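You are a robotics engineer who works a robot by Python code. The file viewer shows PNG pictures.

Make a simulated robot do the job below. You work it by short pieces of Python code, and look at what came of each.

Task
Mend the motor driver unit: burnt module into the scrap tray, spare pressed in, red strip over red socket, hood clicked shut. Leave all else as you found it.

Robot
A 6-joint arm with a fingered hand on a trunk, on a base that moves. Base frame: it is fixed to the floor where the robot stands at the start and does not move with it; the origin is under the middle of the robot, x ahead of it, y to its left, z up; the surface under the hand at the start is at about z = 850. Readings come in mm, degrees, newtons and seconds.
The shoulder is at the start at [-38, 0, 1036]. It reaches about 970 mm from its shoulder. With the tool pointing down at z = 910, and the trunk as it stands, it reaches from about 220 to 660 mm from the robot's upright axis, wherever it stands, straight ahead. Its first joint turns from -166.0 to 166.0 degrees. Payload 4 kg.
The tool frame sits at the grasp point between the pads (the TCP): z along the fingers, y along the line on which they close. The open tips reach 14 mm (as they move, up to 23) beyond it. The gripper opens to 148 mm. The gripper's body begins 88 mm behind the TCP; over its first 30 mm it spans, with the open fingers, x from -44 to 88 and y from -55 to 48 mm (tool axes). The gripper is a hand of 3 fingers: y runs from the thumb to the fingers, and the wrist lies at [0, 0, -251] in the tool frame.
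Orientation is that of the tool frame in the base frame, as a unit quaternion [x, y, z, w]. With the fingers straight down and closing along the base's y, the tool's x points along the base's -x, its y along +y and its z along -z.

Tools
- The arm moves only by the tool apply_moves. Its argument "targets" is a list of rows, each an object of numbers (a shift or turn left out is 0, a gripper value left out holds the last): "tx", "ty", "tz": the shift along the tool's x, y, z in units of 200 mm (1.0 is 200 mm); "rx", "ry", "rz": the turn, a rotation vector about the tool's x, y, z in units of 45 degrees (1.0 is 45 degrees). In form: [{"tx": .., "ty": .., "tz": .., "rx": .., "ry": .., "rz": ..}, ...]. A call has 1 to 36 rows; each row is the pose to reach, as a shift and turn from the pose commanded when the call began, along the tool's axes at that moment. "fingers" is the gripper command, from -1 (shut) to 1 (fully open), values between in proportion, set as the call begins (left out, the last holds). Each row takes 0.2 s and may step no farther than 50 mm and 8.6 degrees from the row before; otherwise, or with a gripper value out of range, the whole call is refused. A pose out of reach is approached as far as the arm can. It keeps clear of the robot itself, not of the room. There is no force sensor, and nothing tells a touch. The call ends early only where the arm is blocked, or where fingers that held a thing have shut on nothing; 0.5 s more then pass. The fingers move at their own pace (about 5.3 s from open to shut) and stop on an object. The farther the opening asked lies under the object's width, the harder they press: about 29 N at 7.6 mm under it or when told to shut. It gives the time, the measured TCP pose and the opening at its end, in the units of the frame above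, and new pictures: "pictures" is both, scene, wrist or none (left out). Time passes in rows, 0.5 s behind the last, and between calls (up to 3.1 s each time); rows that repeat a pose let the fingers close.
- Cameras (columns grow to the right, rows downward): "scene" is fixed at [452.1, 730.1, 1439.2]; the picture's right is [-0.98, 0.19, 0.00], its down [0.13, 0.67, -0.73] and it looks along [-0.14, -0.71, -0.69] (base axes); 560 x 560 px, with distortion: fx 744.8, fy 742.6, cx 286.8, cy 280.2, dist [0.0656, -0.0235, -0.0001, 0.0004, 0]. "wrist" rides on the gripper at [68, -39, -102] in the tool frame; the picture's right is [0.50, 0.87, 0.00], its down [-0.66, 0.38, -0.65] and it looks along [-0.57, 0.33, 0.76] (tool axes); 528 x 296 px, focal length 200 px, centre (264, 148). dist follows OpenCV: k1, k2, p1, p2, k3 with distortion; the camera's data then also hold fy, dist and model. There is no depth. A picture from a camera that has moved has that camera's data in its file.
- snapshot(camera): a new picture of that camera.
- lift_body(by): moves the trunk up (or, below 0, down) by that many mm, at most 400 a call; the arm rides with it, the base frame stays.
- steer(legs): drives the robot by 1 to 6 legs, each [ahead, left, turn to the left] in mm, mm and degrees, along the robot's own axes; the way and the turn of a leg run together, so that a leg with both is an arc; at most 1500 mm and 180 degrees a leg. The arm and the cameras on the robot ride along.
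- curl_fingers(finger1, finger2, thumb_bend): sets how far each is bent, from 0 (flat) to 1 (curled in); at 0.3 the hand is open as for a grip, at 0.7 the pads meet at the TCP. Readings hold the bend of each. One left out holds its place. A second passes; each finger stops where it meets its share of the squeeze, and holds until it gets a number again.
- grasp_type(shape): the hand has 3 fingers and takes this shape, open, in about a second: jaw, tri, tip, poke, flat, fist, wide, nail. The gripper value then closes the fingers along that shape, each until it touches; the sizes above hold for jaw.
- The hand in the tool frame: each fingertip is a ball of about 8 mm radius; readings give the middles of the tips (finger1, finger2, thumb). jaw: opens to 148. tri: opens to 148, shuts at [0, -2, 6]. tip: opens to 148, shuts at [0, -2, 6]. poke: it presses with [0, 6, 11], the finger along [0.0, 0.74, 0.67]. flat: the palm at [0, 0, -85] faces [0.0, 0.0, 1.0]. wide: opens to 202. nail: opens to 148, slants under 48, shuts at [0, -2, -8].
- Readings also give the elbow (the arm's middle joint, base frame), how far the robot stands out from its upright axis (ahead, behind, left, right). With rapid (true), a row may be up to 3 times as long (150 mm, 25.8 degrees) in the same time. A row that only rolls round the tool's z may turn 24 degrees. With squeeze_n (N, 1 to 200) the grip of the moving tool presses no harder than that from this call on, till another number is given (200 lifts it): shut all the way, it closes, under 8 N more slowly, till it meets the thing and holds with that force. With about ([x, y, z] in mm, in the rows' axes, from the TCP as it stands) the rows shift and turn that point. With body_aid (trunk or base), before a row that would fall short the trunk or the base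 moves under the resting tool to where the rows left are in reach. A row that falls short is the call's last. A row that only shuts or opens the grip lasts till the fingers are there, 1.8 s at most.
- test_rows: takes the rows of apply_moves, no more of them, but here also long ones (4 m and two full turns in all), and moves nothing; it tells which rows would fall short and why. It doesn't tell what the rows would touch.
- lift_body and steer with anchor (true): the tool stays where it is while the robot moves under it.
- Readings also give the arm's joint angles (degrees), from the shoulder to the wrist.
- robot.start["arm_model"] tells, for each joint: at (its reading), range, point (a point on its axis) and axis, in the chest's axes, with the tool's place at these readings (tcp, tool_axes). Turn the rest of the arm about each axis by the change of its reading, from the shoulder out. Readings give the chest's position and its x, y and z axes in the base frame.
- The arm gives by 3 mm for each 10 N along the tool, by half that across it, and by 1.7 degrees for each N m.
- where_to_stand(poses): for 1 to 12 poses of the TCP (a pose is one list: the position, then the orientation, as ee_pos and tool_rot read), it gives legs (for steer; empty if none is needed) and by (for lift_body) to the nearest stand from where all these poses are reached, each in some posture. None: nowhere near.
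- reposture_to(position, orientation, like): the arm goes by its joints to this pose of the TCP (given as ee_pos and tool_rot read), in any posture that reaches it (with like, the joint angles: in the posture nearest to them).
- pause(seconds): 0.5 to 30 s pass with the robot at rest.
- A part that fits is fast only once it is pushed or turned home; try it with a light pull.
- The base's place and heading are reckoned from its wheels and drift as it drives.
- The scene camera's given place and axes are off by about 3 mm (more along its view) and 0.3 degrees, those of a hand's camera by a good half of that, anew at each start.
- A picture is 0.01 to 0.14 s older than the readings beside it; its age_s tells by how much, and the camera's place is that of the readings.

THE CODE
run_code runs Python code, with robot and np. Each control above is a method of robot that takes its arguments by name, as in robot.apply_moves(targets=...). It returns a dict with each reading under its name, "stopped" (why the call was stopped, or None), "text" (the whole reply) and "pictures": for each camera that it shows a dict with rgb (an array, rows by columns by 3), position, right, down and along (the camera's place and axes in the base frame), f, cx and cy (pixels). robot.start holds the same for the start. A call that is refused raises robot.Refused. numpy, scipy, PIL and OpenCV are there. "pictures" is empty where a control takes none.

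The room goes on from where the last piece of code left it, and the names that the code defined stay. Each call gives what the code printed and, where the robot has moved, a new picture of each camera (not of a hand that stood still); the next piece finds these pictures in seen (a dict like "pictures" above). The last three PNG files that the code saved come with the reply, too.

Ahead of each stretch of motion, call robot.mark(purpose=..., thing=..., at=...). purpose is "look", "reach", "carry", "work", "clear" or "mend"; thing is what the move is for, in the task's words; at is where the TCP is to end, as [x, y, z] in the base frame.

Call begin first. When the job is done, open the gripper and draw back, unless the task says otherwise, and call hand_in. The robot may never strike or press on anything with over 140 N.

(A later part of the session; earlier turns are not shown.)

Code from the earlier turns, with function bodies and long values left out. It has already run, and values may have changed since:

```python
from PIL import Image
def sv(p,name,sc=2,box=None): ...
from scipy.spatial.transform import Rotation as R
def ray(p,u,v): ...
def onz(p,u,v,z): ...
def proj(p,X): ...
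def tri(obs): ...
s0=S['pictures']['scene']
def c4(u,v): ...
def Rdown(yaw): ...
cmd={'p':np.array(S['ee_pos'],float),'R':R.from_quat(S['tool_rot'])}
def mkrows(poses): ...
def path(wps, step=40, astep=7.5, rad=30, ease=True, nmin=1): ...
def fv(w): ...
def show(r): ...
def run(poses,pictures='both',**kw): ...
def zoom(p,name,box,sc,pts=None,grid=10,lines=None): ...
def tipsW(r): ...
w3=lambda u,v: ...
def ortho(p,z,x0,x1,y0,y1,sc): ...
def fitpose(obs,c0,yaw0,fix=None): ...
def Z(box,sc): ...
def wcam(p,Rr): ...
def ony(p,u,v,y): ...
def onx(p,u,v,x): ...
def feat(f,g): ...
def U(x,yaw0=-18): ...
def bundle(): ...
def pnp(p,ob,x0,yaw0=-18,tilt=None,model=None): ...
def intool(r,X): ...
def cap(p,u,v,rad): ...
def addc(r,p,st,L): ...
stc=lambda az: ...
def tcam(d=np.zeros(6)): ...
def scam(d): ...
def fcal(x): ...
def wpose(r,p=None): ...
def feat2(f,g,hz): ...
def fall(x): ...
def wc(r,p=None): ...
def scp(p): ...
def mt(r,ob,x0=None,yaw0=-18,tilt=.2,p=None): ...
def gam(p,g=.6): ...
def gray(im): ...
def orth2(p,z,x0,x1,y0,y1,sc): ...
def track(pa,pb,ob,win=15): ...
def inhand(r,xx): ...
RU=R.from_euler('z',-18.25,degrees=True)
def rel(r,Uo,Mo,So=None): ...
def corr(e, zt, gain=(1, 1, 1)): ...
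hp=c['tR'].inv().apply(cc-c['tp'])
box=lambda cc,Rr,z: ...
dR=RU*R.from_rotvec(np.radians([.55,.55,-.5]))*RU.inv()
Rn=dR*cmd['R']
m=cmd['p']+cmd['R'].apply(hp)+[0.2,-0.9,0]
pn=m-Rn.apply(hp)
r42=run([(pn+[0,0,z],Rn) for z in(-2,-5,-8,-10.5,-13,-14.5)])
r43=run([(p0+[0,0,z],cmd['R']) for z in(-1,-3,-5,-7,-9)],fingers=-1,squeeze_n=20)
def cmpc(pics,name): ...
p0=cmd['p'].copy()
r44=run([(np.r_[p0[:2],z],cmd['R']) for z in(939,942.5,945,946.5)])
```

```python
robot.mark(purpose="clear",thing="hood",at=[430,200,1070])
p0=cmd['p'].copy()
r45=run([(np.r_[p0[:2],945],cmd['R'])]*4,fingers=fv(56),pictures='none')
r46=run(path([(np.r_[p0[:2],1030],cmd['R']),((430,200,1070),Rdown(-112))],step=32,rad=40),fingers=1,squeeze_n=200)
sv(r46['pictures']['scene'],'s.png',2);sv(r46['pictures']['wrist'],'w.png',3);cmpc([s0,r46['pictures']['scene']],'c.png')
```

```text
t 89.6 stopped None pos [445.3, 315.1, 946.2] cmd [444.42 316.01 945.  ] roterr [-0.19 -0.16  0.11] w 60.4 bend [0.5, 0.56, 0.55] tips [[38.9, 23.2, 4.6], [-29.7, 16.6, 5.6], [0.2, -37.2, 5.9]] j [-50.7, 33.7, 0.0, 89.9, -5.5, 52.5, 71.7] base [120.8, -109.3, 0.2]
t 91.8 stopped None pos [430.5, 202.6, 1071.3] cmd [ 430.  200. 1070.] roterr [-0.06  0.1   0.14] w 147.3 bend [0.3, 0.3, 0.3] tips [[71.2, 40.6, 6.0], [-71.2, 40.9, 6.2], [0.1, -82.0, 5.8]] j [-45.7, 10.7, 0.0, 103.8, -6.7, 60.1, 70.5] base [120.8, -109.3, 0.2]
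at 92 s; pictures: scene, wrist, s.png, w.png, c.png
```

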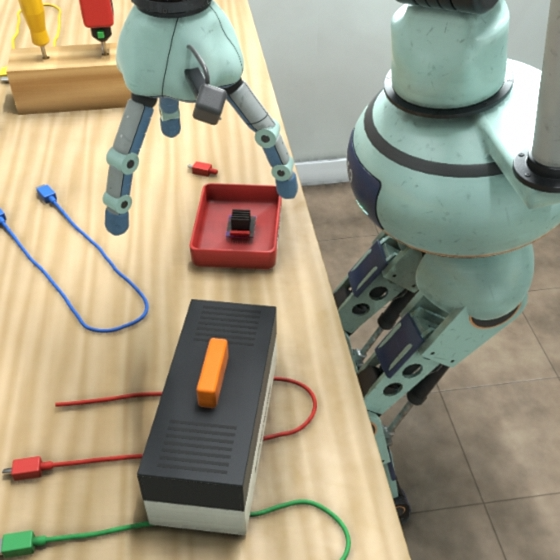

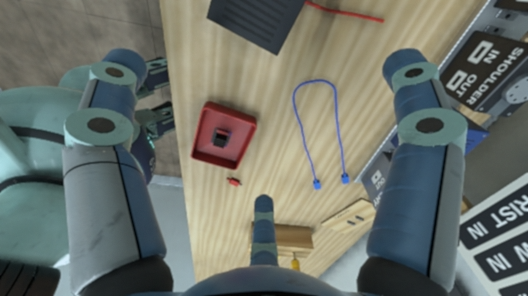

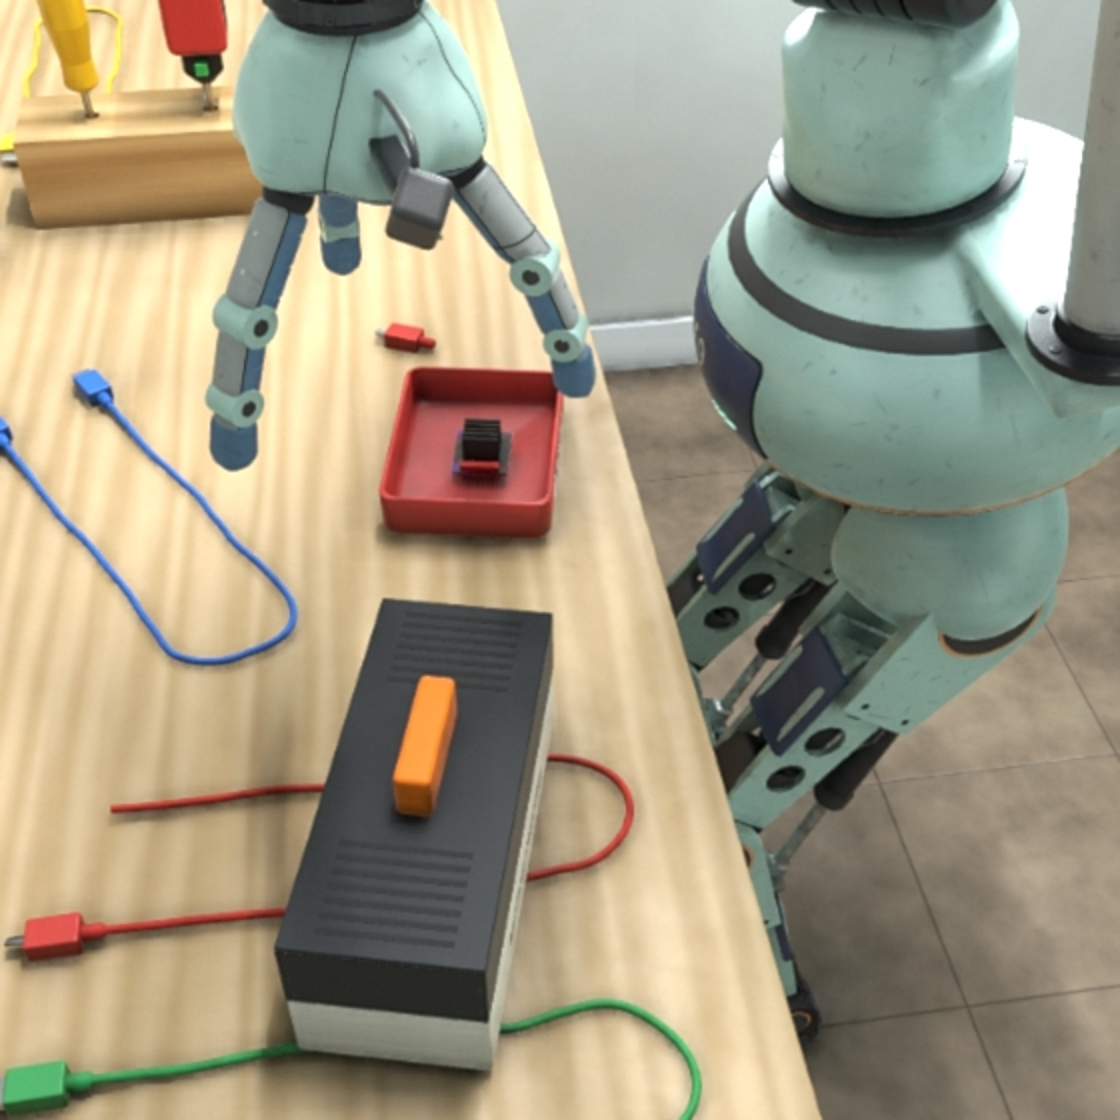

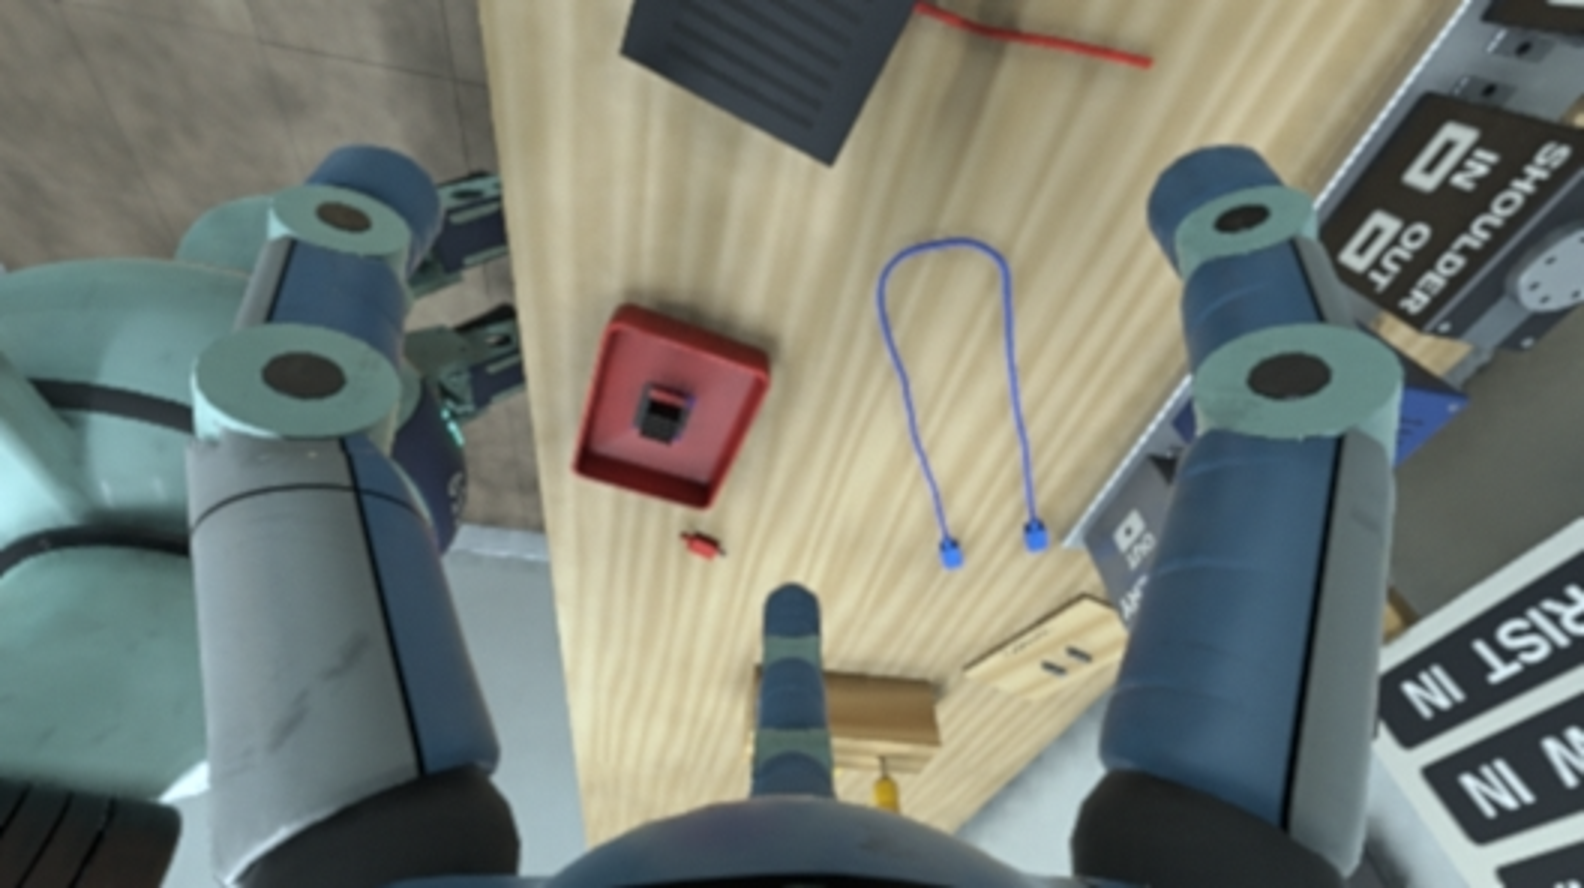

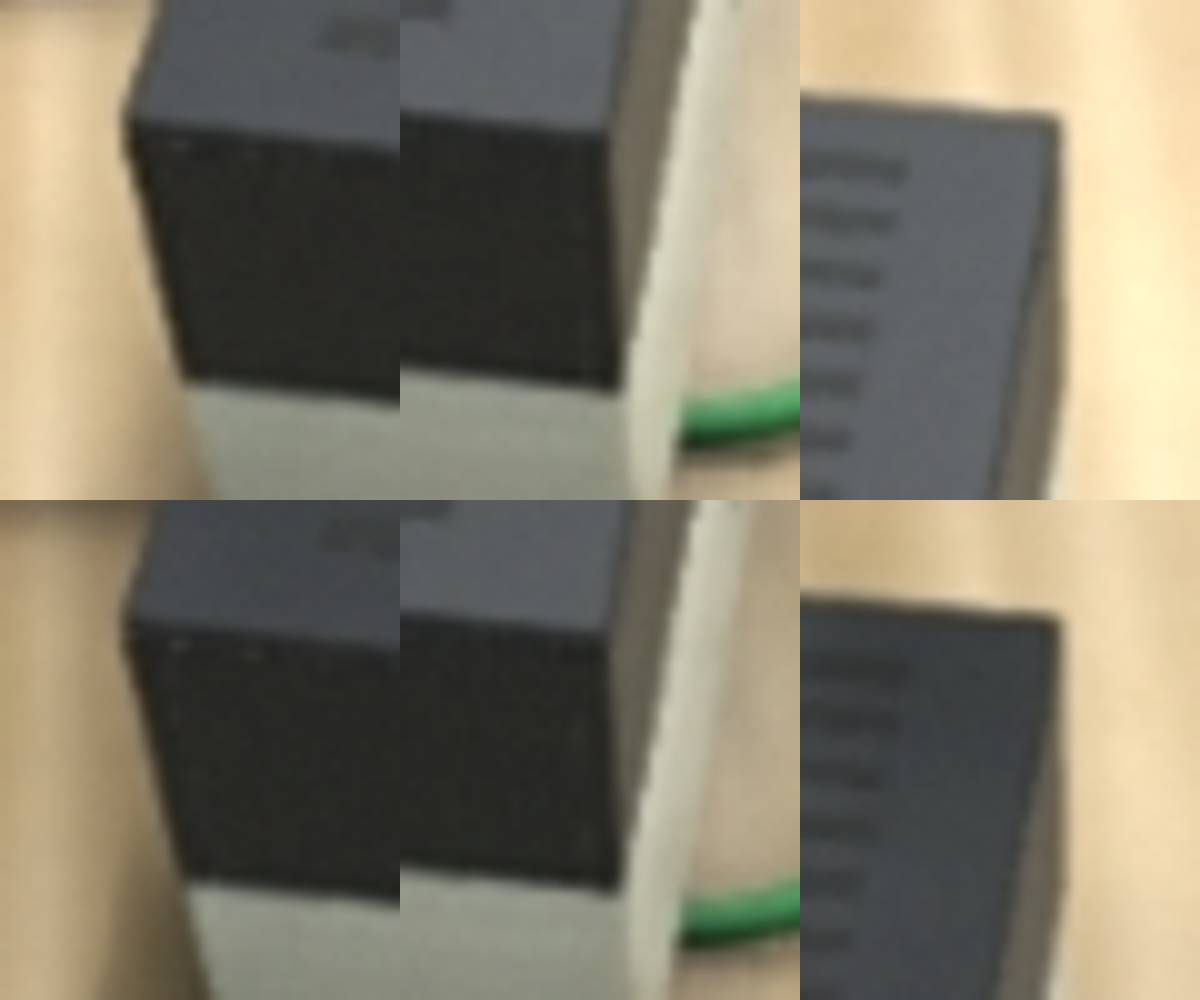

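Request:
hand_in()

```text
Handed in.
```

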